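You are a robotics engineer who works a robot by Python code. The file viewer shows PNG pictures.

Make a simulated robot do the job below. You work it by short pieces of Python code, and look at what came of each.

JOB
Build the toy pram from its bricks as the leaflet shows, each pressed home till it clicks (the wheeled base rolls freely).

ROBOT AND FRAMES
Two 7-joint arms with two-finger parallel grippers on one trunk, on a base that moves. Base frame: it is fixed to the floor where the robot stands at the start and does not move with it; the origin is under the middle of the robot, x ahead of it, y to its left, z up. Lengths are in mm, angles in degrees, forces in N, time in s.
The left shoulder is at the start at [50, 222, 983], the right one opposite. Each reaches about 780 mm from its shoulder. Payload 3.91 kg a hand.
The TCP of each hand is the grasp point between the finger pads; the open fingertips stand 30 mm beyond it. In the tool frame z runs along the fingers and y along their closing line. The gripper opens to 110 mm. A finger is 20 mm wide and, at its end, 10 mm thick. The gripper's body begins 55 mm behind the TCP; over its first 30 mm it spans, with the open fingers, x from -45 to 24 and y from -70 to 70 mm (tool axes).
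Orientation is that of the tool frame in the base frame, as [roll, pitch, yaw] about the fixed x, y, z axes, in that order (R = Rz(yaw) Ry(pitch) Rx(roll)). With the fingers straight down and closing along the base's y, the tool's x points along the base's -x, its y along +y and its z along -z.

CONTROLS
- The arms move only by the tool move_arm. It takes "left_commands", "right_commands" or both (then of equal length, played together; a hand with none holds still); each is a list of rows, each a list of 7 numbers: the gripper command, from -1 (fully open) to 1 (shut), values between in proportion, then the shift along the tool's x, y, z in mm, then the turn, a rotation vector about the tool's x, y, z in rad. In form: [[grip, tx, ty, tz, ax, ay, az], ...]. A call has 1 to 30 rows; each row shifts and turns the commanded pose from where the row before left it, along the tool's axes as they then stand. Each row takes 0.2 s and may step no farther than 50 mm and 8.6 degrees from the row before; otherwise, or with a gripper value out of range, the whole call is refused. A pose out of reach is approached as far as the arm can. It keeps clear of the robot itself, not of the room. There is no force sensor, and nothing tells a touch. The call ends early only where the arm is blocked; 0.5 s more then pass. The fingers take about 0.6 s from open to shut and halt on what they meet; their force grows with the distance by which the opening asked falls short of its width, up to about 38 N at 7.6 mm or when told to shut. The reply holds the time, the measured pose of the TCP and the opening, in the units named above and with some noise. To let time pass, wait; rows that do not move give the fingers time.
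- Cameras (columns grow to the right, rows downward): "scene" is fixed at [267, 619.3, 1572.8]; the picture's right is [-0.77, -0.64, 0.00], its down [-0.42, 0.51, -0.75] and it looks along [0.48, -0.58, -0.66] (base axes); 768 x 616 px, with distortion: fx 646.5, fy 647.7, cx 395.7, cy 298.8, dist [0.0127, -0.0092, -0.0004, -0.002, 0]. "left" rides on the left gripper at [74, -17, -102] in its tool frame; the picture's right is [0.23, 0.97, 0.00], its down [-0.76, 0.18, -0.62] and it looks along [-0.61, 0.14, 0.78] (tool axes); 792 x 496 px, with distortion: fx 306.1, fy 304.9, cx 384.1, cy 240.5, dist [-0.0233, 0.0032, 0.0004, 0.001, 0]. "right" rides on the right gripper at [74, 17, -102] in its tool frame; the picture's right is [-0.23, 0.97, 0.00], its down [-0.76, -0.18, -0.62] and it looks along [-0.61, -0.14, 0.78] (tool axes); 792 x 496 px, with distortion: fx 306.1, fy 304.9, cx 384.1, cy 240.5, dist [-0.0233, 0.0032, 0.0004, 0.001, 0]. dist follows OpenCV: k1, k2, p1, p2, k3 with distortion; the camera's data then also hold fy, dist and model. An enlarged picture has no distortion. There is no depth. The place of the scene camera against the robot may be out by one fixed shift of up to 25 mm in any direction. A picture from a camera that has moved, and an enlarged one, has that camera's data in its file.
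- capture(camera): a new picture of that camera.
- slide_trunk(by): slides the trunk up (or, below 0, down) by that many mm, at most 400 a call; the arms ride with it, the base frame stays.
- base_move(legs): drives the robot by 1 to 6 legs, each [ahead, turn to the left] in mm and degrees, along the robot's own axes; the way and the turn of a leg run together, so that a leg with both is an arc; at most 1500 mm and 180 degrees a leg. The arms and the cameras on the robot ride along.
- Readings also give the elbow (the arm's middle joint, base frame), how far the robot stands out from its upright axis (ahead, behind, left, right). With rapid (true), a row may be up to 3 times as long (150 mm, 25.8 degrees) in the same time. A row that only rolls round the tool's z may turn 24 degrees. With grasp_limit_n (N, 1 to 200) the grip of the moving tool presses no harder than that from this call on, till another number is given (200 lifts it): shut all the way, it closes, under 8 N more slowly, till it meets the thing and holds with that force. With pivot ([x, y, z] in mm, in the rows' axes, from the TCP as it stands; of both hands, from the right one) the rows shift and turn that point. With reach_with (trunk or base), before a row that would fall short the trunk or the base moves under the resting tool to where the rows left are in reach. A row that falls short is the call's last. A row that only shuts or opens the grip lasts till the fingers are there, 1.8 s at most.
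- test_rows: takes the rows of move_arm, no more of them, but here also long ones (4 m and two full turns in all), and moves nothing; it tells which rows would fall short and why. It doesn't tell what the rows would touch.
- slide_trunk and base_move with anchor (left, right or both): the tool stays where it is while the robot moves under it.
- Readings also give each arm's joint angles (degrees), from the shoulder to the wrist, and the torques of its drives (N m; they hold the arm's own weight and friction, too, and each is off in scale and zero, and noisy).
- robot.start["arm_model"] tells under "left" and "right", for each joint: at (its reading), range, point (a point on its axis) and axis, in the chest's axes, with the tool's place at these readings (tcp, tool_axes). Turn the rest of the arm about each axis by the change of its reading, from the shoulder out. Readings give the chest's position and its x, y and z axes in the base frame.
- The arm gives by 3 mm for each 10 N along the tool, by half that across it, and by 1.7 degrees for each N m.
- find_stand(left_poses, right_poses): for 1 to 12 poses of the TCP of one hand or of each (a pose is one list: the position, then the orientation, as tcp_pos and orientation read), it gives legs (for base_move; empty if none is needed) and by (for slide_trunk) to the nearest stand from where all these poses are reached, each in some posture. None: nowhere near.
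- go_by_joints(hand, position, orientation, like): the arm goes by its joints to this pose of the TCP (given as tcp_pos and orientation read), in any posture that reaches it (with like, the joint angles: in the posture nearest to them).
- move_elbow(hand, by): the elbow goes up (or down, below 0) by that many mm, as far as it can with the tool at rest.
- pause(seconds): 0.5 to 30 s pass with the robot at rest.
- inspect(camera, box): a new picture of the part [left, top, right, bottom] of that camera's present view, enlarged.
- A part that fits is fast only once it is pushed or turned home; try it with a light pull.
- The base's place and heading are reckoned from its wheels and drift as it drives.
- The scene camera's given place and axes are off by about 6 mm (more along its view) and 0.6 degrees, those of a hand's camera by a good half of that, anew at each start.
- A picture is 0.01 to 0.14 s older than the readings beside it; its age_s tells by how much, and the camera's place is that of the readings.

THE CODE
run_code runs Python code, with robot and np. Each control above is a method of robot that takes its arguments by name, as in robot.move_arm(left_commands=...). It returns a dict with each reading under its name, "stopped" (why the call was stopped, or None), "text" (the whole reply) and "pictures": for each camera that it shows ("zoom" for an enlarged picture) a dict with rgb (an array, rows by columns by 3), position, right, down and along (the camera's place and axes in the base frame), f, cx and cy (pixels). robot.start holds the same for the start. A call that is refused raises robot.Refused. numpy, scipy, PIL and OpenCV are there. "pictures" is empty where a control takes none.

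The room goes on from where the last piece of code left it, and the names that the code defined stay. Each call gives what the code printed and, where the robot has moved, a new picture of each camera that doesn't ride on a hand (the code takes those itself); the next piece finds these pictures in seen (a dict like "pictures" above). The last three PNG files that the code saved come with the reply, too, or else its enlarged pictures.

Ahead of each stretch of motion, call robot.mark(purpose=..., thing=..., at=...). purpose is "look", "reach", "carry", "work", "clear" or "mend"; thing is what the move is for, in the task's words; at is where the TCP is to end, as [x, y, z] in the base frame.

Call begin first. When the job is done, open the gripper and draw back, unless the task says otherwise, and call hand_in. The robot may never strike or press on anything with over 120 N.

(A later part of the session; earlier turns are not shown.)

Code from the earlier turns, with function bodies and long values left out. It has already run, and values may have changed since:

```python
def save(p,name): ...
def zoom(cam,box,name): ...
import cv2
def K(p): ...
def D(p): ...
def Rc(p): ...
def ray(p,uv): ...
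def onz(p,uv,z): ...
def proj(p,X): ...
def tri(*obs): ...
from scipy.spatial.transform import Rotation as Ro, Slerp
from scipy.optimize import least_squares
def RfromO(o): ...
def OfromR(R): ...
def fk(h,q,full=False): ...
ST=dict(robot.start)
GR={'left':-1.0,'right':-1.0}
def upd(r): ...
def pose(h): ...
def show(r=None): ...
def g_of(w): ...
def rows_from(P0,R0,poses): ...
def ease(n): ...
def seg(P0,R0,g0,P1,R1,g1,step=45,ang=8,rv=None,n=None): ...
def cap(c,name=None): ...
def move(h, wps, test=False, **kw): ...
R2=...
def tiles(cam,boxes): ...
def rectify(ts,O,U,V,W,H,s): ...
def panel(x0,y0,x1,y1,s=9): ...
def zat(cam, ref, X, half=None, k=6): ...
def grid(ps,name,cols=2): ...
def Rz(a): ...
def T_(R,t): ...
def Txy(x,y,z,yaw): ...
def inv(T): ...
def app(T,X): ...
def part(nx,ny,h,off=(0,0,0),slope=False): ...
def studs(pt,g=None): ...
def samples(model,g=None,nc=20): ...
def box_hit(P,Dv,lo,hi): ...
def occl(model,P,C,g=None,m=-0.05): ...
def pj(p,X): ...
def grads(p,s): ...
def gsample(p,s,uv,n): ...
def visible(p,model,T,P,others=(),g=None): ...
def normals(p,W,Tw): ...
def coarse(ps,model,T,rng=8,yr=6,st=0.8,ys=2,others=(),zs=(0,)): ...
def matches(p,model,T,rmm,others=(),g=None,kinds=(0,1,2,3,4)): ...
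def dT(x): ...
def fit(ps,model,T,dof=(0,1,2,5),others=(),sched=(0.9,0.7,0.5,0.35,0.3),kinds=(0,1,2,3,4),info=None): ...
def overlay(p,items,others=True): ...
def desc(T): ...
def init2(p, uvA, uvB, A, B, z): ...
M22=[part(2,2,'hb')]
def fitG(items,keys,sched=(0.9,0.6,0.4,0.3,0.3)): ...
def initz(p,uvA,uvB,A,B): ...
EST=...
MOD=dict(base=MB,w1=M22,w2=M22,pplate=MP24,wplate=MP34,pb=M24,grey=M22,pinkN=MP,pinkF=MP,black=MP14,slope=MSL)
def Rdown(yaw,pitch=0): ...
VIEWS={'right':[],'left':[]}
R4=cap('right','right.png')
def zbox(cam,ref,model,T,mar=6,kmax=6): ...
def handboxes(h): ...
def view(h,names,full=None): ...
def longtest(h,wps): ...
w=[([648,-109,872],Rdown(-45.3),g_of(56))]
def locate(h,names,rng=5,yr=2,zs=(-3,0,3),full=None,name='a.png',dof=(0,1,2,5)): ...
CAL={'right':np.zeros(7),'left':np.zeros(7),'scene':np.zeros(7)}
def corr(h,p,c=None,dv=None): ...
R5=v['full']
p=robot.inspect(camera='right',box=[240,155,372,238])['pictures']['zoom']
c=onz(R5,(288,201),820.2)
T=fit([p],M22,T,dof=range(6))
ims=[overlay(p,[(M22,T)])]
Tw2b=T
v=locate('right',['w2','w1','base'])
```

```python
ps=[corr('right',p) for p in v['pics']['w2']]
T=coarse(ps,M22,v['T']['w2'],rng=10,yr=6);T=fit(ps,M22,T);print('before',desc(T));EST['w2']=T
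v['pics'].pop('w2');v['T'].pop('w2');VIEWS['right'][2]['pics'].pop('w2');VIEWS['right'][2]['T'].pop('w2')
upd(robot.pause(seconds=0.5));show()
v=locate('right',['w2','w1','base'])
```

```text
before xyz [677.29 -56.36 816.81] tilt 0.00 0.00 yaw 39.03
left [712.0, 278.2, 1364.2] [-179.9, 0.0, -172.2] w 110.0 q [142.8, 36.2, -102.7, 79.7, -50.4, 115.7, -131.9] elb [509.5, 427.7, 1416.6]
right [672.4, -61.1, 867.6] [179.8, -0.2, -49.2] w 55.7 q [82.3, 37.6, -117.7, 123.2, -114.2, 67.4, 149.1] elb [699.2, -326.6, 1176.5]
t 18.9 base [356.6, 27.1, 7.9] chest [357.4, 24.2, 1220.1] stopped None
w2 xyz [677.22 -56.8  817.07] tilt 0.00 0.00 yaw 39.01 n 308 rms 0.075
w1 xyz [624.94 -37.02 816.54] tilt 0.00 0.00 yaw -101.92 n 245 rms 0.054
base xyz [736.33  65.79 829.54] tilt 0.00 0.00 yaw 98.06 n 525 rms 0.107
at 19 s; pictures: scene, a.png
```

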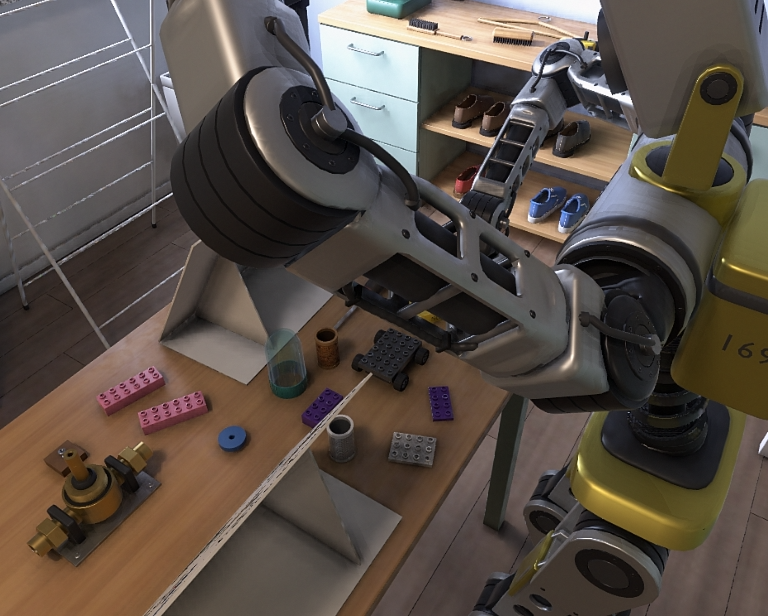

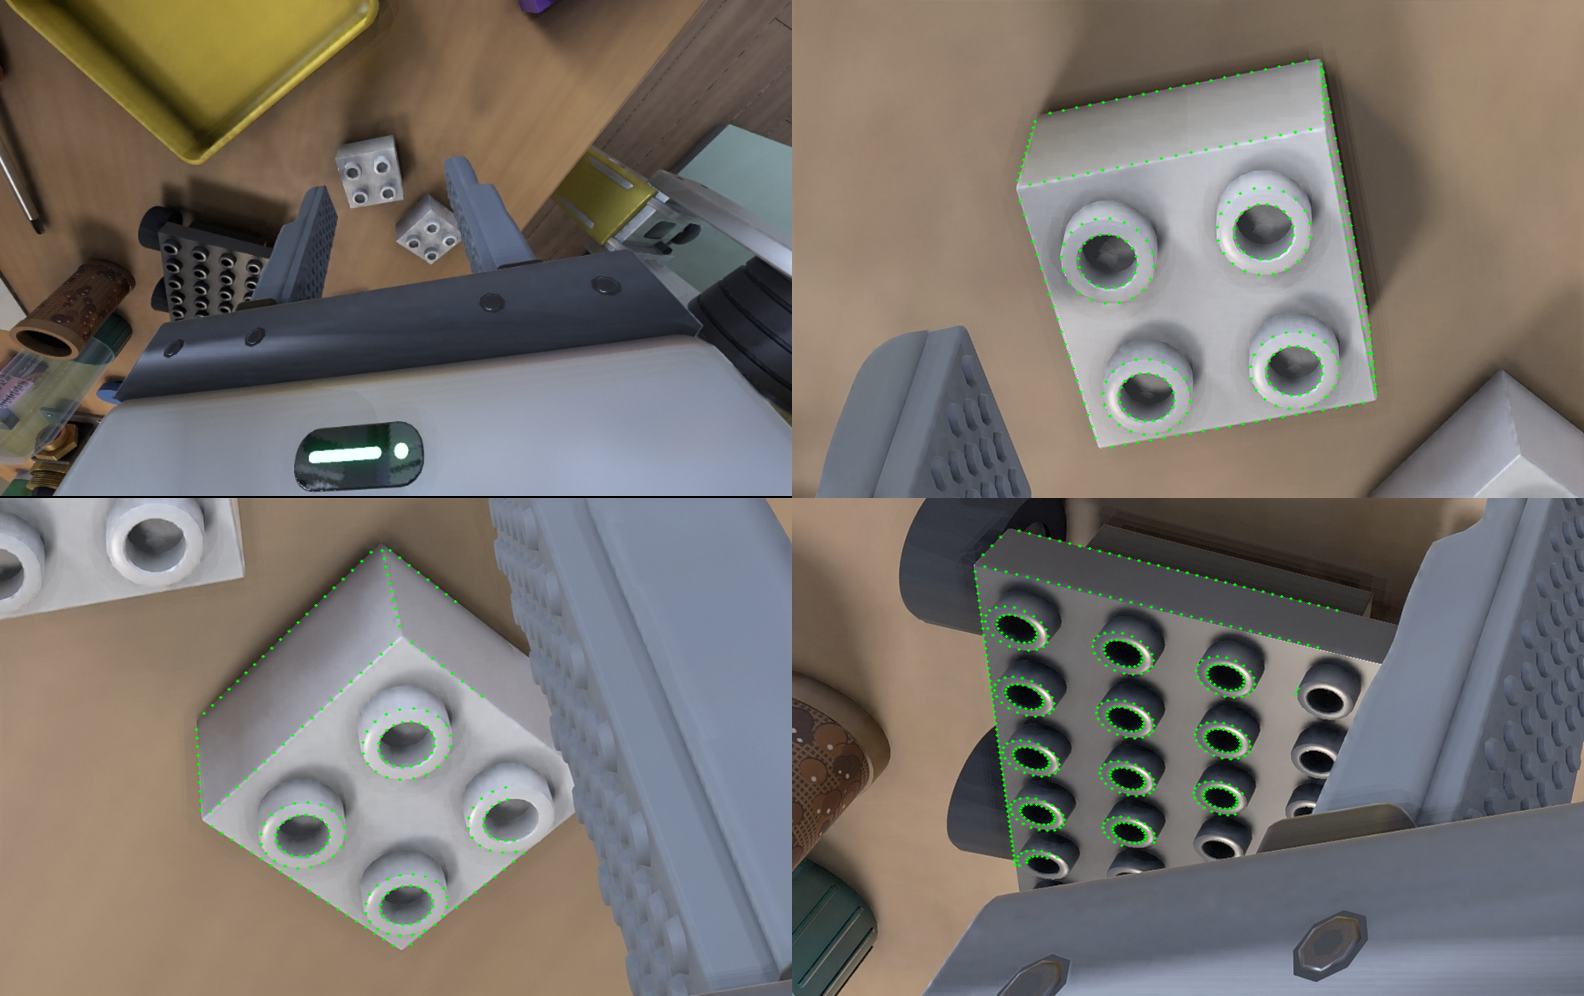

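```python
def bundle(h,views,iters=2,fixp=False,verbose=True,prior=(3.,0.4,1.0),sv=(0.25,0.08)):
    names=sorted({n for v in views for n in v['T']});Tob={n:[v['T'][n] for v in views if n in v['T']][-1] for n in names}
    obs=[]
    for i,v in enumerate(views):
        for n,T in v['T'].items():
            for p in v['pics'][n]:
                q=corr(h,p,c=v.get('cal',np.zeros(7)));Tf=fit([q],MOD[n],T,dof=range(6),sched=(0.5,0.3,0.3)) if False else T
                m=matches(q,MOD[n],Tf,0.3);P=samples(MOD[n])[0][m[0]]
                if len(P)>20: obs.append((i,n,p,P,m))
    N=len(names)
    def unpack(x):
        c=x[:7];s=1+x[7]/100;To={n:Tob[n]@Txy(*x[8+4*j:8+4*j+3],x[8+4*j+3]) for j,n in enumerate(names)};dv=x[8+4*N:].reshape(-1,6);return c,s,To,dv
    def f(x):
        c,s,To,dv=unpack(x);r=[]
        for i,n,p,P,m in obs:
            q=corr(h,p,c,dv[i]);e=((pj(q,app(To[n],P*s))-m[1])*m[2]).sum(1)*m[3]/m[4]/0.1
            r.append(e/np.sqrt(1+e*e/4)*np.sqrt(min(1,60/len(e))))
        r+=[c[:3]/prior[0],c[3:6]/prior[1],c[6:]/prior[2],x[7:8]/(0.001 if fixp else 2),(dv[:,:3]/sv[0]).ravel(),(dv[:,3:]/sv[1]).ravel()]
        return np.concatenate(r)
    x0=np.zeros(8+4*N+6*len(views));x0[:7]=CAL[h]
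    s=least_squares(f,x0);c,sc,To,dv=unpack(s.x);sd=np.sqrt(np.diag(np.linalg.inv(s.jac.T@s.jac)))
    if verbose:
        print('cal',c,'+-',sd[:7],'pitch',16*sc,'+-',sd[7]*.16)
        for n in names: print(' ',n,desc(To[n]))
        print(dv)
    return c,sc,To
v0=VIEWS['right'][0];v0['T']={}
for n,ps in v0['pics'].items():
    T=coarse(ps,MOD[n],EST[n],rng=7,yr=2,zs=(-3,0,3));v0['T'][n]=fit(ps,MOD[n],T)
c,sc,To=bundle('right',VIEWS['right'])
def fingerpics(h,name='a.png'):
    full=cap(h);P,R=pose(h);w=ST[h+'_grip_width']/2;ims=[];out=[]
    for sg in(-1,1):
        p=zat(h,full,P+R@np.array([0,sg*(w+3),18]),k=5.4);out.append(p);q=corr(h,p);im=p['rgb'].copy()
        for A,B in [((10,0,30),(-10,0,30)),((10,0,30),(10,0,0)),((-10,0,30),(-10,0,0)),((10,0,30),(10,10,30)),((10,10,30),(10,10,0))]:
            uv=pj(q,np.array([P+R@np.array([a[0],sg*(w+a[1]),a[2]]) for a in(A,B)]));cv2.line(im,tuple(int(x) for x in uv[0]),tuple(int(x) for x in uv[1]),(255,0,0),1)
        ims.append(im)
    return ims,out
ims0,_=fingerpics('right');CAL['right']=c;ims1,FP=fingerpics('right');grid(ims0+ims1,'a.png')
```

```text
cal [-2.51  1.69  0.47 -0.28  0.15 -0.24  0.04] +- [0.6  1.71 2.49 0.05 0.08 0.11 0.1 ] pitch 15.976073835844845 +- 0.023300928173878934
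  base xyz [736.51  69.23 830.83] tilt 0.00 0.00 yaw 98.20
  grey xyz [ 778.6  -213.    819.88] tilt 0.00 0.00 yaw 36.24
  pb xyz [752.12 212.32 817.37] tilt 0.00 0.00 yaw 7.47
  pplate xyz [623.19  82.75 804.74] tilt 0.00 0.00 yaw 44.24
  w1 xyz [625.75 -33.72 817.48] tilt 0.00 0.00 yaw -101.68
  w2 xyz [678.05 -53.22 817.8 ] tilt 0.00 0.00 yaw 39.28
  w2old xyz [ 648.58 -106.75  817.64] tilt 0.00 0.00 yaw 45.15
  wplate xyz [603.34 176.96 804.79] tilt 0.00 0.00 yaw 119.98
[[ 0.02 -0.06  0.13  0.    0.    0.08]
 [ 0.08  0.04 -0.37 -0.01  0.03 -0.13]
 [-0.02 -0.   -0.55 -0.01 -0.01  0.01]
 [ 0.05 -0.04  0.19  0.    0.    0.04]
 [-0.14  0.08  0.6   0.   -0.01  0.  ]]
at 19 s; pictures: a.png
```

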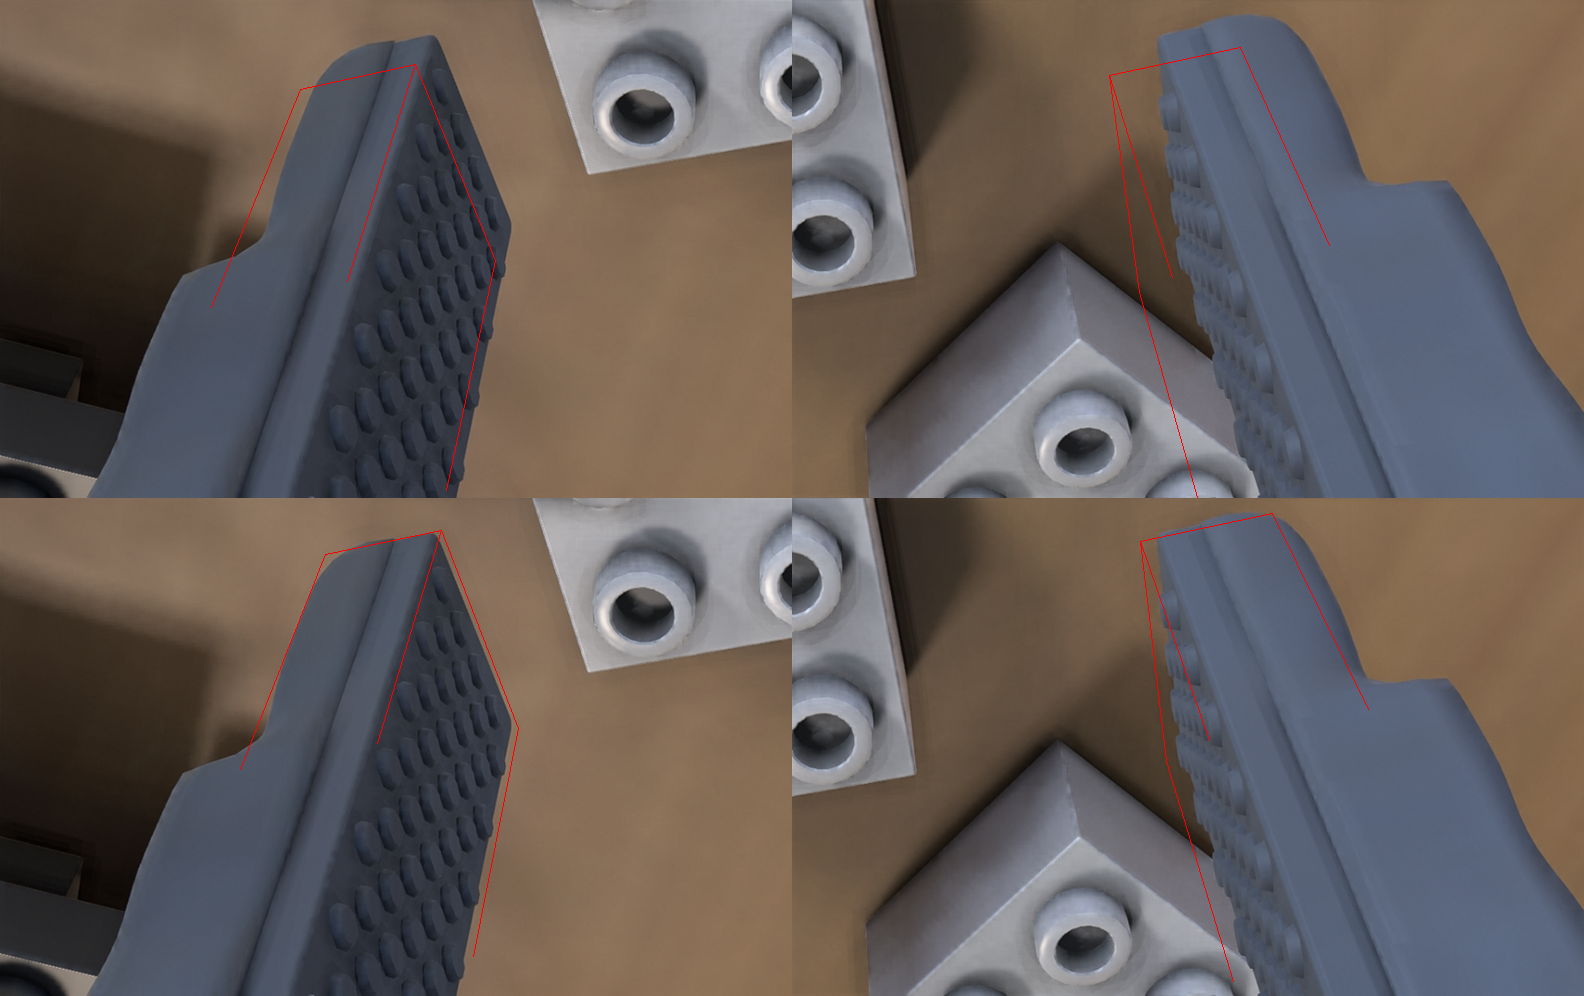

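```python
for n,T in To.items(): EST[n]=T
ZT=798.5
LOG=[]
def go(h,wps,**kw):
    P0,R0=pose(h);r=move(h,wps,**kw);P1,R1=pose(h);Pt=np.array(wps[-1][0],float);Rt=wps[-1][1]
    e=P1-Pt;er=np.degrees(Ro.from_matrix(R1@Rt.T).as_rotvec());LOG.append((h,Pt-P0,e,er))
    print(h,'at',P1,'err',e,'rot err',er,'w',ST[h+'_grip_width'],'t',ST['time_s'],'q',ST[h+'_joint angles'],'chest z',ST['chest position'][2]);return r
T=EST['w2'];yaw=OfromR(T[:3,:3])[2]-90;tgt=np.r_[T[:2,3],ZT+37]
robot.mark(purpose='reach',thing='first white 2x2 brick',at=list(map(float,tgt)))
go('right',[(tgt+[0,0,16],Rdown(yaw),g_of(52),dict(n=1)),(tgt,Rdown(yaw),g_of(48),dict(n=2))])
v=locate('right',['w2'],rng=3,zs=(0,))
P,R=pose('right');print('brick in tool',desc(inv(T_(R,P))@v['T']['w2']))
```

```text
right at [676.6 -52.6 834.7] err [-1.45  0.62 -0.8 ] rot err [0.25 0.33 0.02] w 47.2 t 20.2 q [78.1, 34.5, -119.2, 117.3, -117.4, 63.7, 150.3] chest z 1221.0
w2 xyz [678.31 -51.37 817.43] tilt 0.00 0.00 yaw 39.07 n 286 rms 0.069
brick in tool xyz [ 0.25 -2.13 17.27] tilt 179.60 0.10 yaw -89.77
at 20 s; pictures: scene, a.png
```

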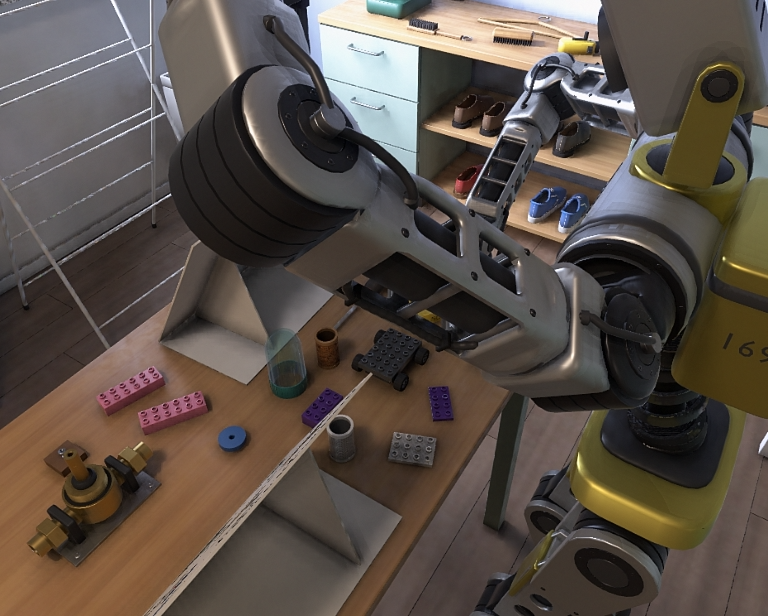

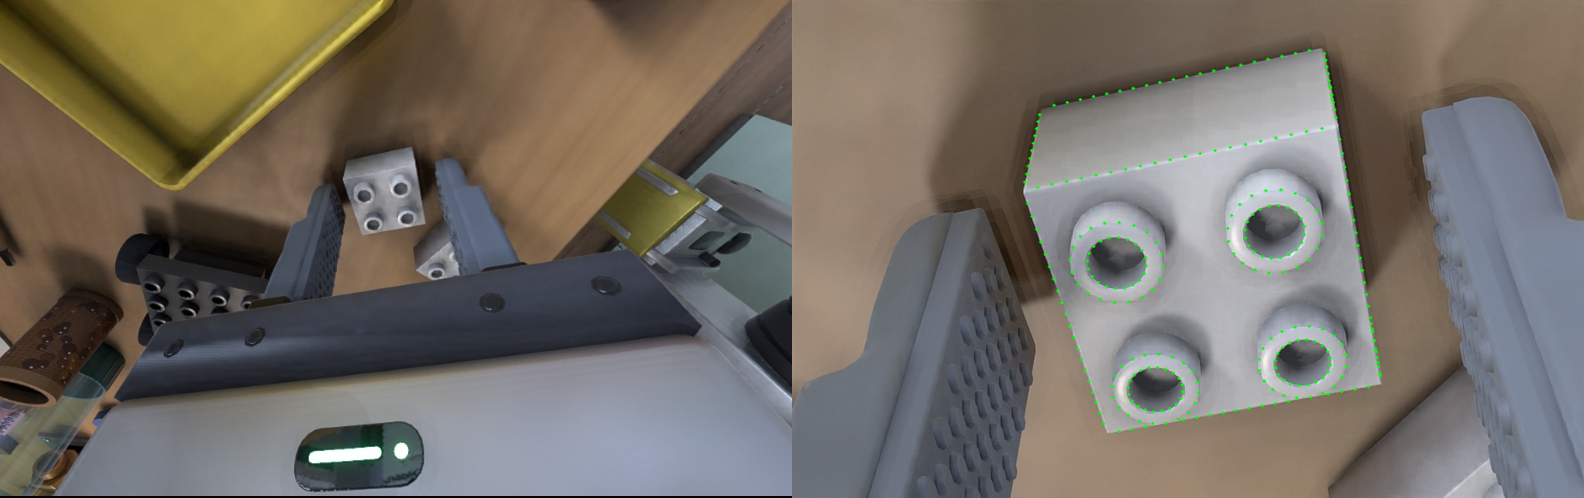

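```python
def grip(h,g,**kw):
    r=upd(robot.move_arm(**{h+'_commands':[[g,0,0,0,0,0,0]]},**kw));GR[h]=g;print(h,'grip',ST[h+'_grip_width'],ST[h+'_tcp_pos'],ST['stopped']);return r
def curve(P0,R0,g0,ctrl,R1,g1,step=36,ang=7.5,rwin=(0.08,0.9),gwin=(0.1,0.8),rv=None,nmin=3):
    from math import comb
    C=np.array([P0]+[np.array(c,float) for c in ctrl]);m=len(C)-1;t=np.linspace(0,1,400)
    B=sum(comb(m,i)*(t**i*(1-t)**(m-i))[:,None]*C[i] for i in range(m+1))
    s=np.r_[0,np.cumsum(np.linalg.norm(np.diff(B,axis=0),axis=1))];L=s[-1]
    if rv is None: rv=Ro.from_matrix(R0.T@R1).as_rotvec()
    fr=np.clip((s/L-rwin[0])/(rwin[1]-rwin[0]),0,1);fg=np.clip((s/L-gwin[0])/(gwin[1]-gwin[0]),0,1)
    cost=np.r_[0,np.cumsum(np.maximum(np.diff(s)/step,np.diff(fr)*np.degrees(np.linalg.norm(rv))/ang))]
    n=max(int(np.ceil(cost[-1]+1.4)),nmin);w=np.ones(n);w[0]=0.55;w[-1]=0.3;w[-2]=0.7
    out=[]
    for c in np.cumsum(w)/w.sum()*cost[-1]:
        P=np.array([np.interp(c,cost,B[:,k]) for k in range(3)])
        out.append((P,R0@Ro.from_rotvec(rv*np.interp(c,cost,fr)).as_matrix(),g0+(g1-g0)*np.interp(c,cost,fg)))
    return out
def play(h,ps,test=False,**kw):
    P0,R0=pose(h);rows=rows_from(P0,R0,ps)
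    if test: return robot.test_rows(**{h+'_commands':rows[:30]})['text'],len(rows)
    for i in range(0,len(rows),30):
        r=upd(robot.move_arm(**{h+'_commands':rows[i:i+30]},**kw))
        if r['stopped']: print('STOPPED',r['stopped']);break
    GR[h]=ps[-1][2];P1,R1=pose(h);e=P1-ps[-1][0];er=np.degrees(Ro.from_matrix(R1@ps[-1][1].T).as_rotvec());LOG.append((h,ps[-1][0]-P0,e,er))
    print(h,'at',P1,'err',e,'rot err',er,'w',ST[h+'_grip_width'],'t',ST['time_s'],'q',ST[h+'_joint angles'],'elb',ST[h+'_elbow'],'chest z',ST['chest position'][2]);return r
def arc(h,ctrl,R1,g1=None,**kw):
    P0,R0=pose(h);return curve(P0,R0,GR[h],ctrl,R1,GR[h] if g1 is None else g1,**kw)
def Ttool(h): P,R=pose(h);return T_(R,P)
Ttb=inv(Ttool('right'))@v['T']['w2'];Ttb[1,3]=0
grip('right',1.0)
HB=19.2;HP=6.4
Tt=EST['base']@Txy(16,0,HB+14,0)@inv(Ttb);print(desc(Tt))
Rt=Rdown(OfromR(Tt[:3,:3])[2]);P0=pose('right')[0];Pt=Tt[:3,3]
ps=arc('right',[P0+[0,0,100],Pt+[0,0,45],Pt],Rt,rwin=(0.15,0.92))
print(np.array([np.r_[p[0],OfromR(p[1])[2]] for p in ps]));print(play('right',ps,test=True))
```

```text
right grip 30.6 [676.4, -52.8, 834.9] None
xyz [734.1   85.08 881.3 ] tilt 179.90 0.40 yaw 8.43
[[677.17 -50.97 853.85 -50.7 ]
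 [680.83 -42.21 876.82 -45.96]
 [685.79 -30.36 891.52 -38.73]
 [692.08 -15.33 902.34 -31.5 ]
 [699.13   1.53 909.33 -24.27]
 [706.57  19.29 912.86 -17.04]
 [714.12  37.35 913.15  -9.81]
 [721.59  55.18 910.06  -2.58]
 [728.56  71.84 902.64   4.65]
 [733.07  82.63 891.25   8.43]
 [734.1   85.08 881.3    8.43]]
('every row is in reach', 11)
at 21 s; pictures: scene
```

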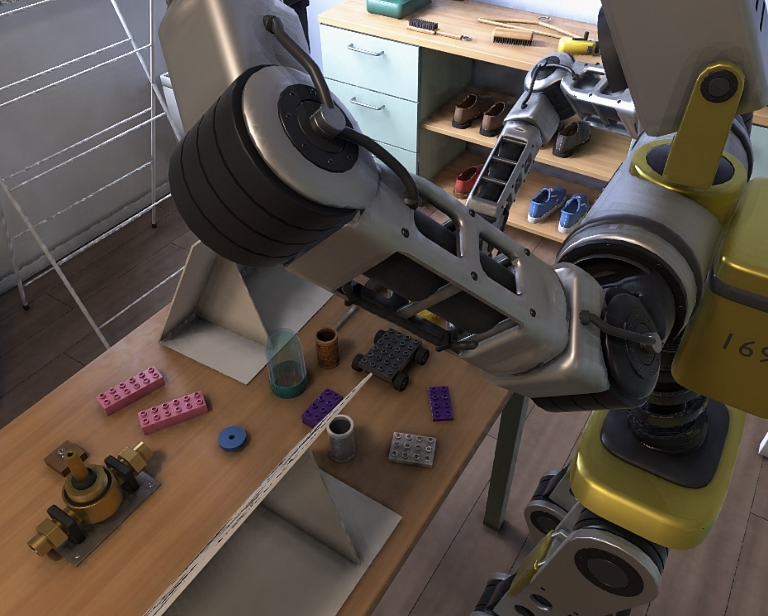

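```python
robot.mark(purpose='carry',thing='first white 2x2 brick',at=[734.,85.,867.])
play('right',ps)
ASM=[part(6,4,'hbase')]   # assembly model in the base's frame
HELD={'right':(M22,Ttb)}
def measure(h,target,name='a.png',rng=3,asm_dof=(0,1,2,5),held_dof=range(6),search=True,asm=None):
    # target: pose of held part's top-face centre in the base's frame
    asm=asm or ASM
    model,Ttb=HELD[h];full=cap(h);bx=handboxes(h);Tw=Ttool(h);Th=Tw@Ttb;Ta=EST['base'];fc=corr(h,full)
    ph=zbox(h,fc,model,Th,mar=4);pa=zbox(h,fc,asm,Ta,mar=3);ph['boxes']=pa['boxes']=bx
    qs=[corr(h,ph),corr(h,pa)]
    if search: Th=coarse(qs[:1],model,Th,rng=2.4,st=0.6,yr=0,zs=(-1,0,1))
    i1={};Th=fit(qs[:1],model,Th,dof=(0,1,2,5),sched=(0.9,0.6));Th=fit(qs[:1],model,Th,dof=held_dof,info=i1,sched=(0.6,0.4,0.3,0.3))
    if search: Ta=coarse(qs[1:],asm,Ta,rng=rng,st=0.6,yr=1,ys=1,zs=(-1,0,1),others=[(model,Th)])
    i2={};Ta=fit(qs,asm,Ta,dof=asm_dof,others=[(model,Th)],info=i2)
    HELD[h]=(model,inv(Tw)@Th);EST['base']=Ta
    E=inv(Ta@target)@Th
    print('held in tool',desc(HELD[h][1]),'n %d rms %.3f'%(i1['n'],i1['rms']));print('base',desc(Ta),'n %d rms %.3f'%(i2['n'],i2['rms']));print('held vs target',desc(E))
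    grid([full['rgb'],overlay(qs[0],[(model,Th),(asm,Ta)]),overlay(qs[1],[(model,Th),(asm,Ta)]),pa['rgb']],name)
    return dict(E=E,Th=Th,Ta=Ta,ph=ph,pa=pa,full=full,tcp=pose(h))
TG=Txy(16,0,HB,0)
m=measure('right',TG)
```

```text
right at [737.5  84.1 882.1] err [ 3.4  -0.98  0.8 ] rot err [-0.   -0.   -0.23] w 30.6 t 23.8 q [83.0, 9.8, -111.3, 92.2, -98.4, 67.9, 84.9] elb [730.0, -181.9, 1184.0] chest z 1227.4
held in tool xyz [ 0.56 -2.75 16.19] tilt 179.77 -0.42 yaw -90.30 n 281 rms 0.076
base xyz [736.83  70.15 831.36] tilt 0.00 0.00 yaw 98.28 n 817 rms 0.067
held vs target xyz [ 0.46 -3.24 15.35] tilt -0.23 0.42 yaw 0.22
at 24 s; pictures: scene, a.png
```

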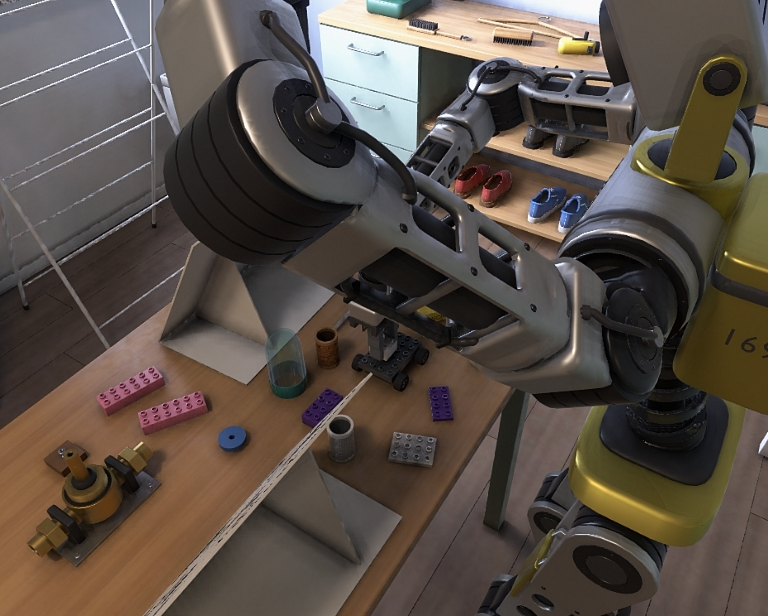

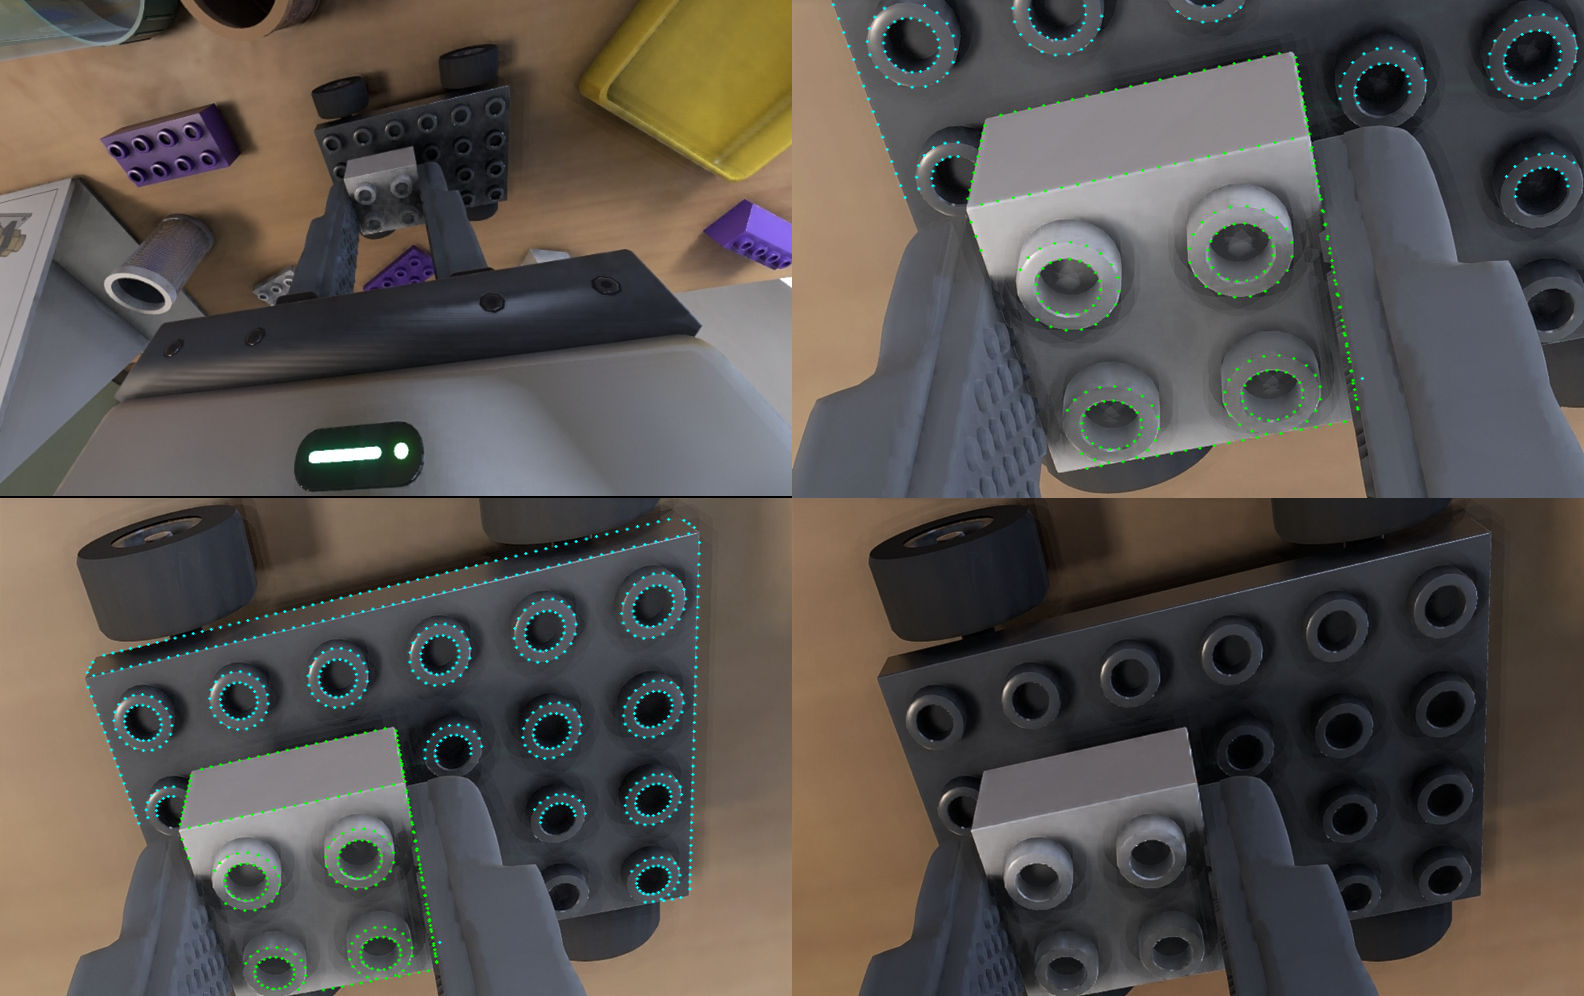

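```python
ims,_=fingerpics('right');grid(ims,'b.png')
def align(h,m,target,dz,n=2,extra=(0,0,0),rot=True):
    Tw=Ttool(h);goal=m['Ta']@target@Txy(extra[0],extra[1],dz,extra[2])
    if not rot: goal[:3,:3]=m['Th'][:3,:3]
    Tn=goal@inv(m['Th'])@Tw;P0,R0=pose(h)
    return play(h,seg(P0,R0,GR[h],Tn[:3,3],Tn[:3,:3],GR[h],n=n))
align('right',m,TG,6.5)
m=measure('right',TG)
```

```text
right at [734.6  83.7 873.2] err [ 0.17  0.63 -0.03] rot err [-0.13  0.05  0.32] w 30.6 t 24.5 q [81.8, 9.8, -111.8, 91.9, -99.2, 66.9, 85.0] elb [730.6, -180.2, 1178.2] chest z 1227.4
held in tool xyz [ 0.31 -3.01 16.08] tilt 179.77 -0.17 yaw -90.20 n 281 rms 0.075
base xyz [736.71  70.55 831.41] tilt 0.00 0.00 yaw 98.35 n 773 rms 0.070
held vs target xyz [ 0.41 -0.05  6.52] tilt 0.07 -0.13 yaw 0.16
at 25 s; pictures: scene, b.png, a.png
```

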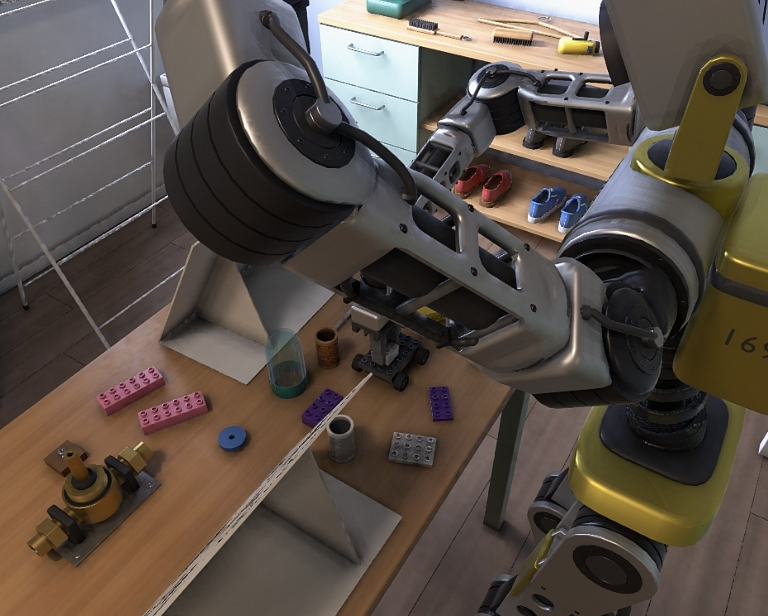

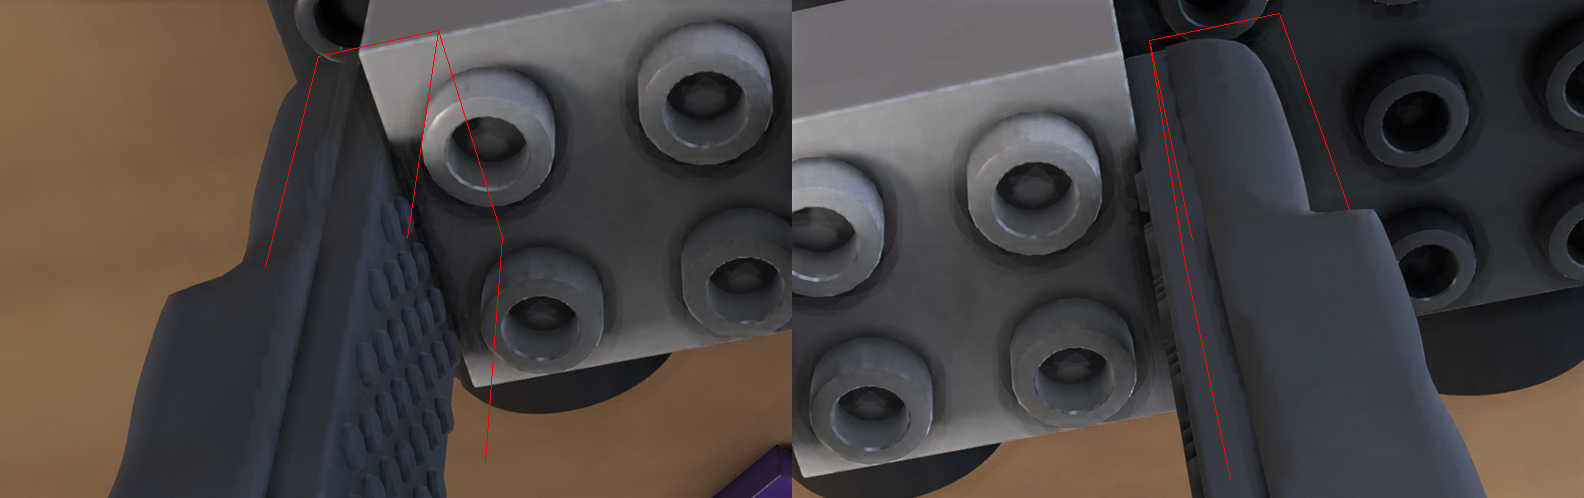

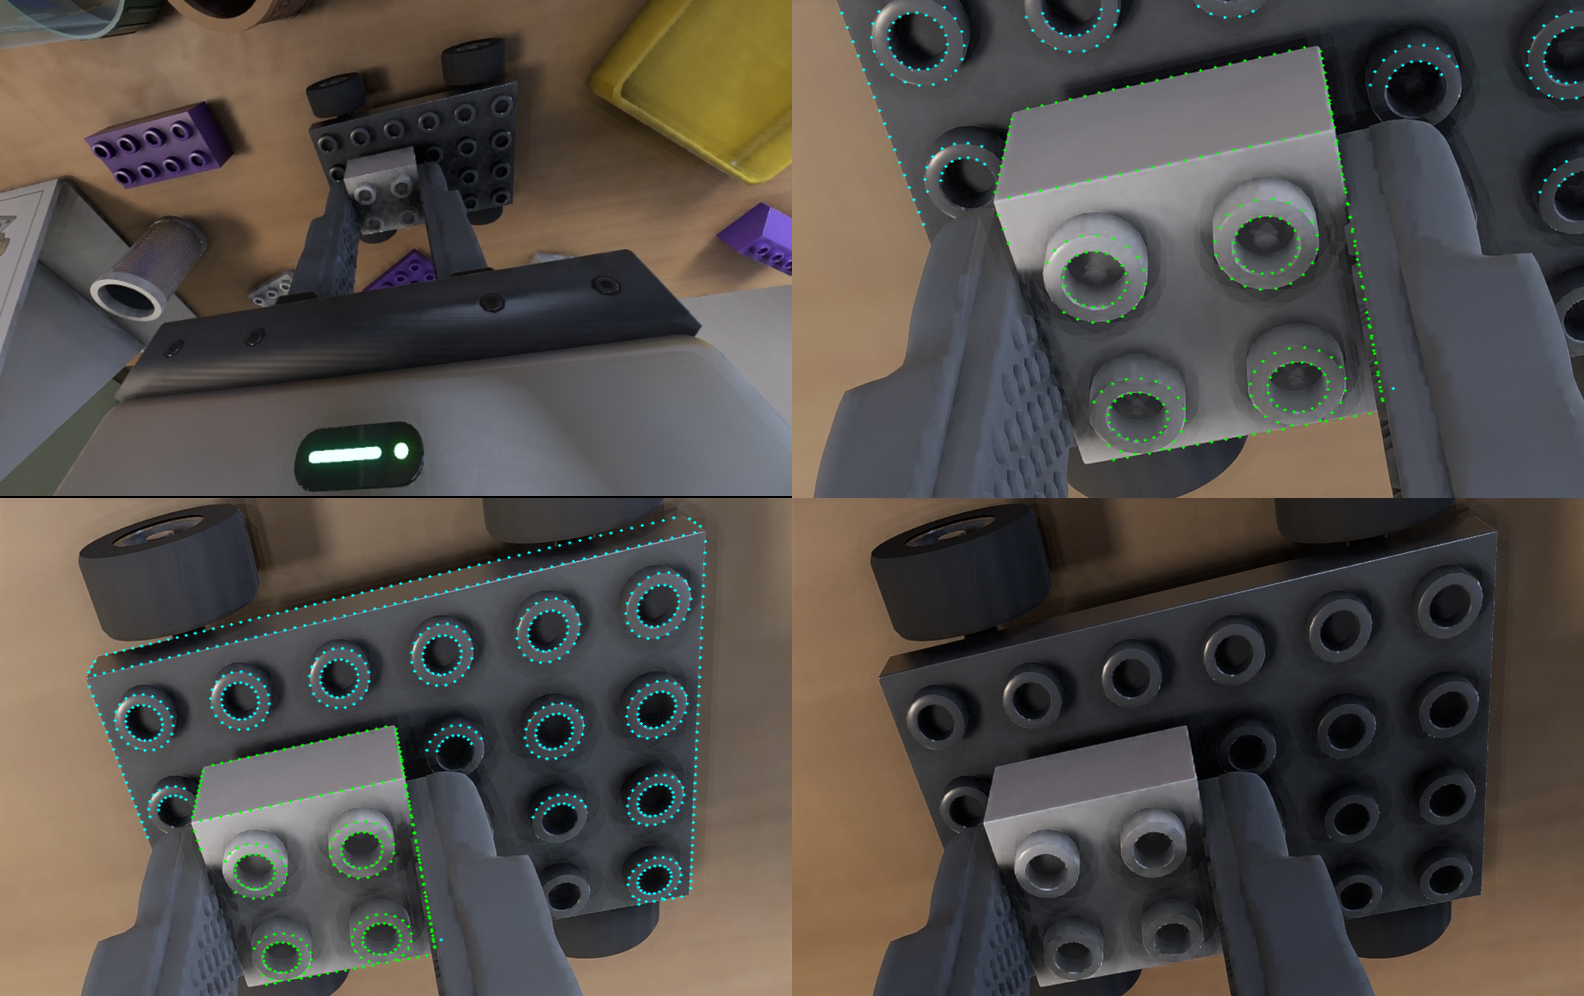

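```python
def nudge(h,ds,**kw):
    # ds: list of world shifts, one per row
    R=pose(h)[1];P0=pose(h)[0];rows=[[GR[h]]+[float(x) for x in R.T@np.array(d,float)]+[0,0,0] for d in ds]
    r=upd(robot.move_arm(**{h+'_commands':rows},**kw));P1=pose(h)[0]
    print(h,'asked',np.sum(ds,0),'went',P1-P0,'at',P1,ST[h+'_orientation'],'w',ST[h+'_grip_width'],'stopped',r['stopped'],'t',ST['time_s'],'tq',ST[h+'_joint torques']);return r
print(ST['right_joint torques'])
robot.mark(purpose='work',thing='first white 2x2 brick',at=[734.6,83.4,866.7])
d=-(m['Ta'][:3,:3]@np.r_[m['E'][:2,3],0])
nudge('right',[d+[0,0,-2.5],[0,0,-3],[0,0,-3],[0,0,-3]])
m=measure('right',TG)
```

```text
[12.1, 0.63, 5.0, 1.07, 0.08, -0.23, 0.12]
right asked [  0.01  -0.42 -11.5 ] went [-0.8  0.8 -6.7] at [733.8  84.5 866.5] [-179.4, 0.2, 8.2] w 30.6 stopped None t 25.6 tq [7.41, 1.02, 1.05, 0.45, -0.07, -0.24, 0.07]
held in tool xyz [-0.16 -1.04 16.02] tilt 179.76 -0.42 yaw -90.28 n 286 rms 0.084
base xyz [735.73  70.06 831.  ] tilt 0.00 0.00 yaw 98.18 n 725 rms 0.072
held vs target xyz [-0.23  0.08  0.29] tilt -0.04 -0.18 yaw 0.30
at 26 s; pictures: scene, a.png
```

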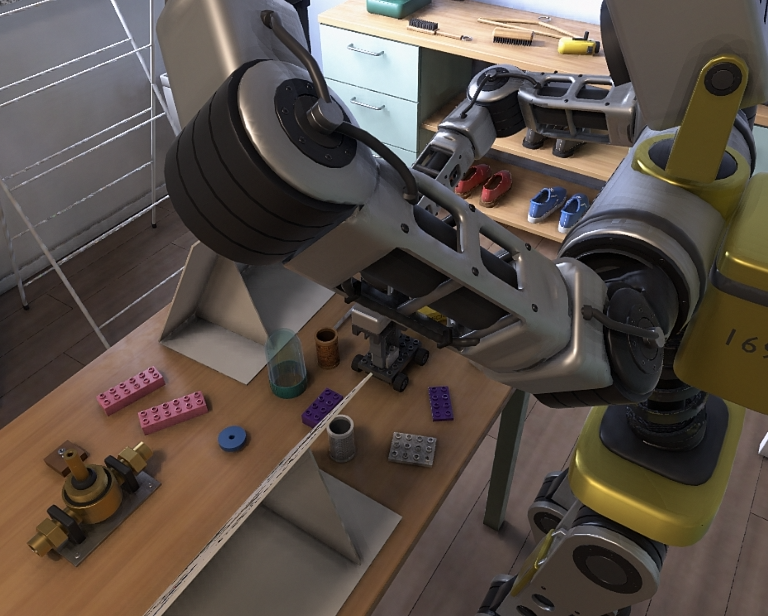

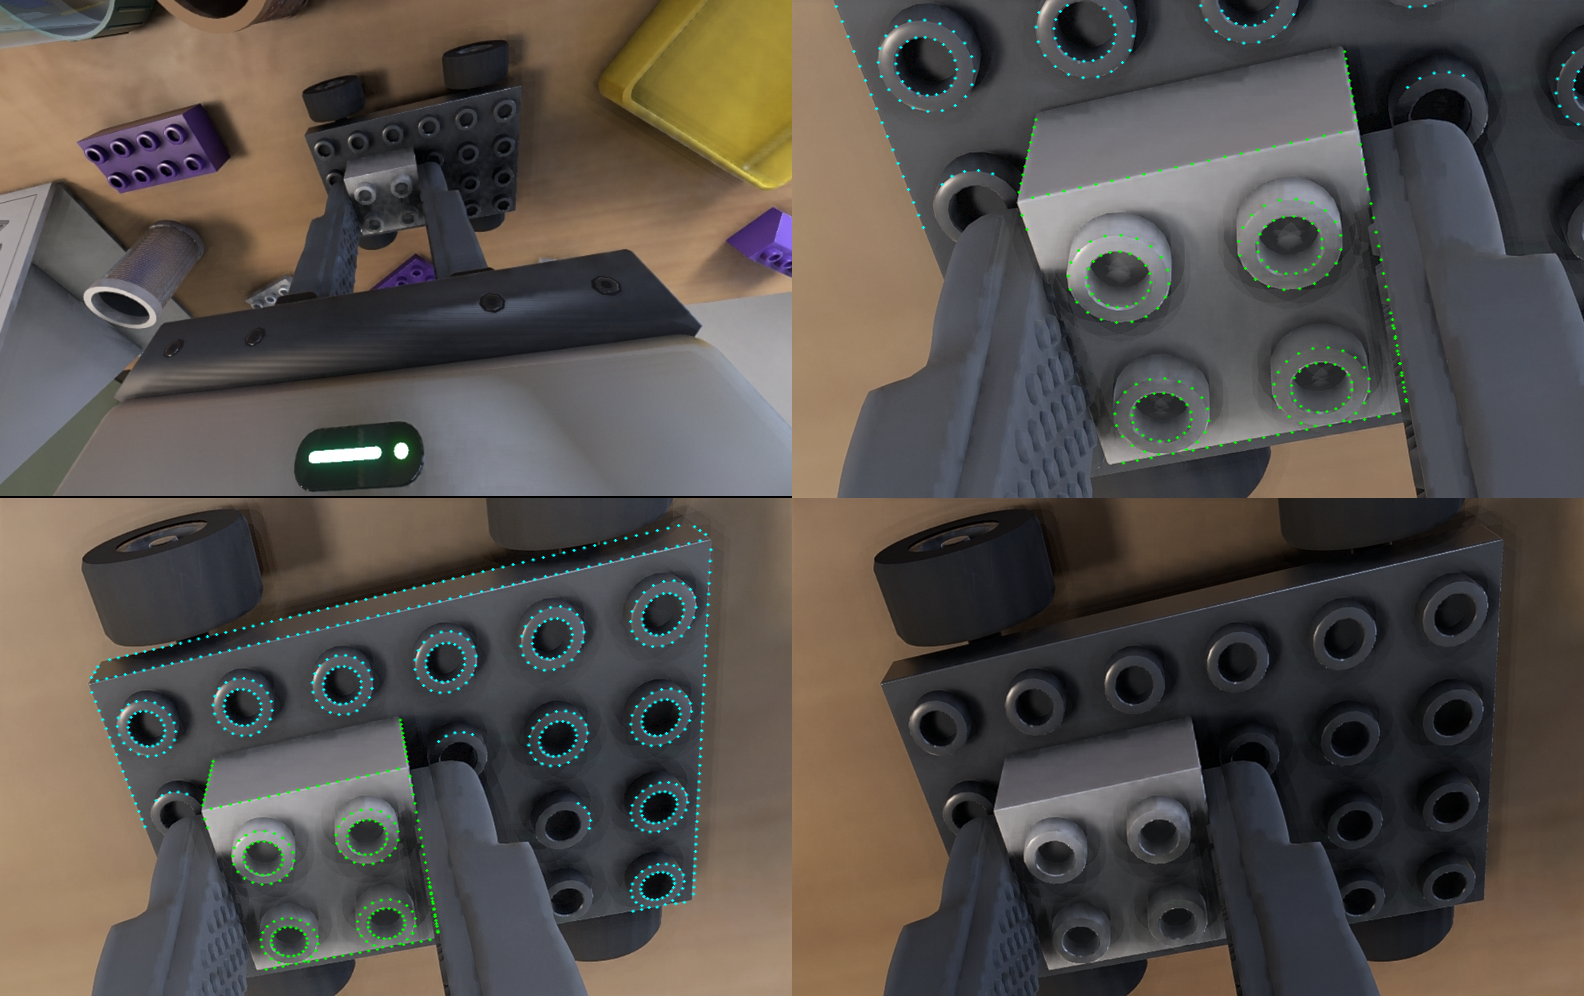

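```python
def Tcam(p): return T_(Rc(p).T,p['position'])
for vv in VIEWS['right']: print(desc(inv(T_(vv['tcp'][1],vv['tcp'][0]))@Tcam(vv['full'])))
print(desc(inv(Ttool('right'))@Tcam(m['full'])))
nudge('right',[[0,0,-2.5],[0,0,-2.5]])
m=measure('right',TG)
print(desc(inv(Ttool('right'))@Tcam(m['full'])))
```

```text
xyz [  72.23   15.44 -101.59] tilt -38.41 0.06 yaw 103.32
xyz [  72.49   18.79 -100.94] tilt -38.43 0.11 yaw 103.23
xyz [  73.18   18.26 -100.37] tilt -38.62 0.02 yaw 103.12
xyz [  74.72   18.06 -101.88] tilt -38.52 0.03 yaw 103.02
xyz [  74.91   18.21 -101.68] tilt -38.63 0.09 yaw 103.18
xyz [  73.47   16.44 -101.19] tilt -38.62 -0.10 yaw 103.16
xyz [  72.64   16.82 -102.44] tilt -38.45 -0.02 yaw 103.13
right asked [ 0.  0. -5.] went [ 0.3 -0.5  0.7] at [734.1  84.  867.2] [-179.5, 0.3, 8.2] w 30.6 stopped None t 26.3 tq [5.23, 0.95, -1.74, -0.13, -0.42, -0.26, 0.2]
held in tool xyz [ 0.01 -3.91 17.53] tilt 179.98 -0.39 yaw -90.36 n 272 rms 0.075
base xyz [735.7   72.36 830.32] tilt 0.00 0.00 yaw 98.16 n 763 rms 0.068
held vs target xyz [-0.19  0.02  0.19] tilt 0.28 -0.11 yaw 0.39
xyz [  73.22   13.89 -100.71] tilt -38.64 0.02 yaw 103.09
at 26 s; pictures: scene, a.png
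```

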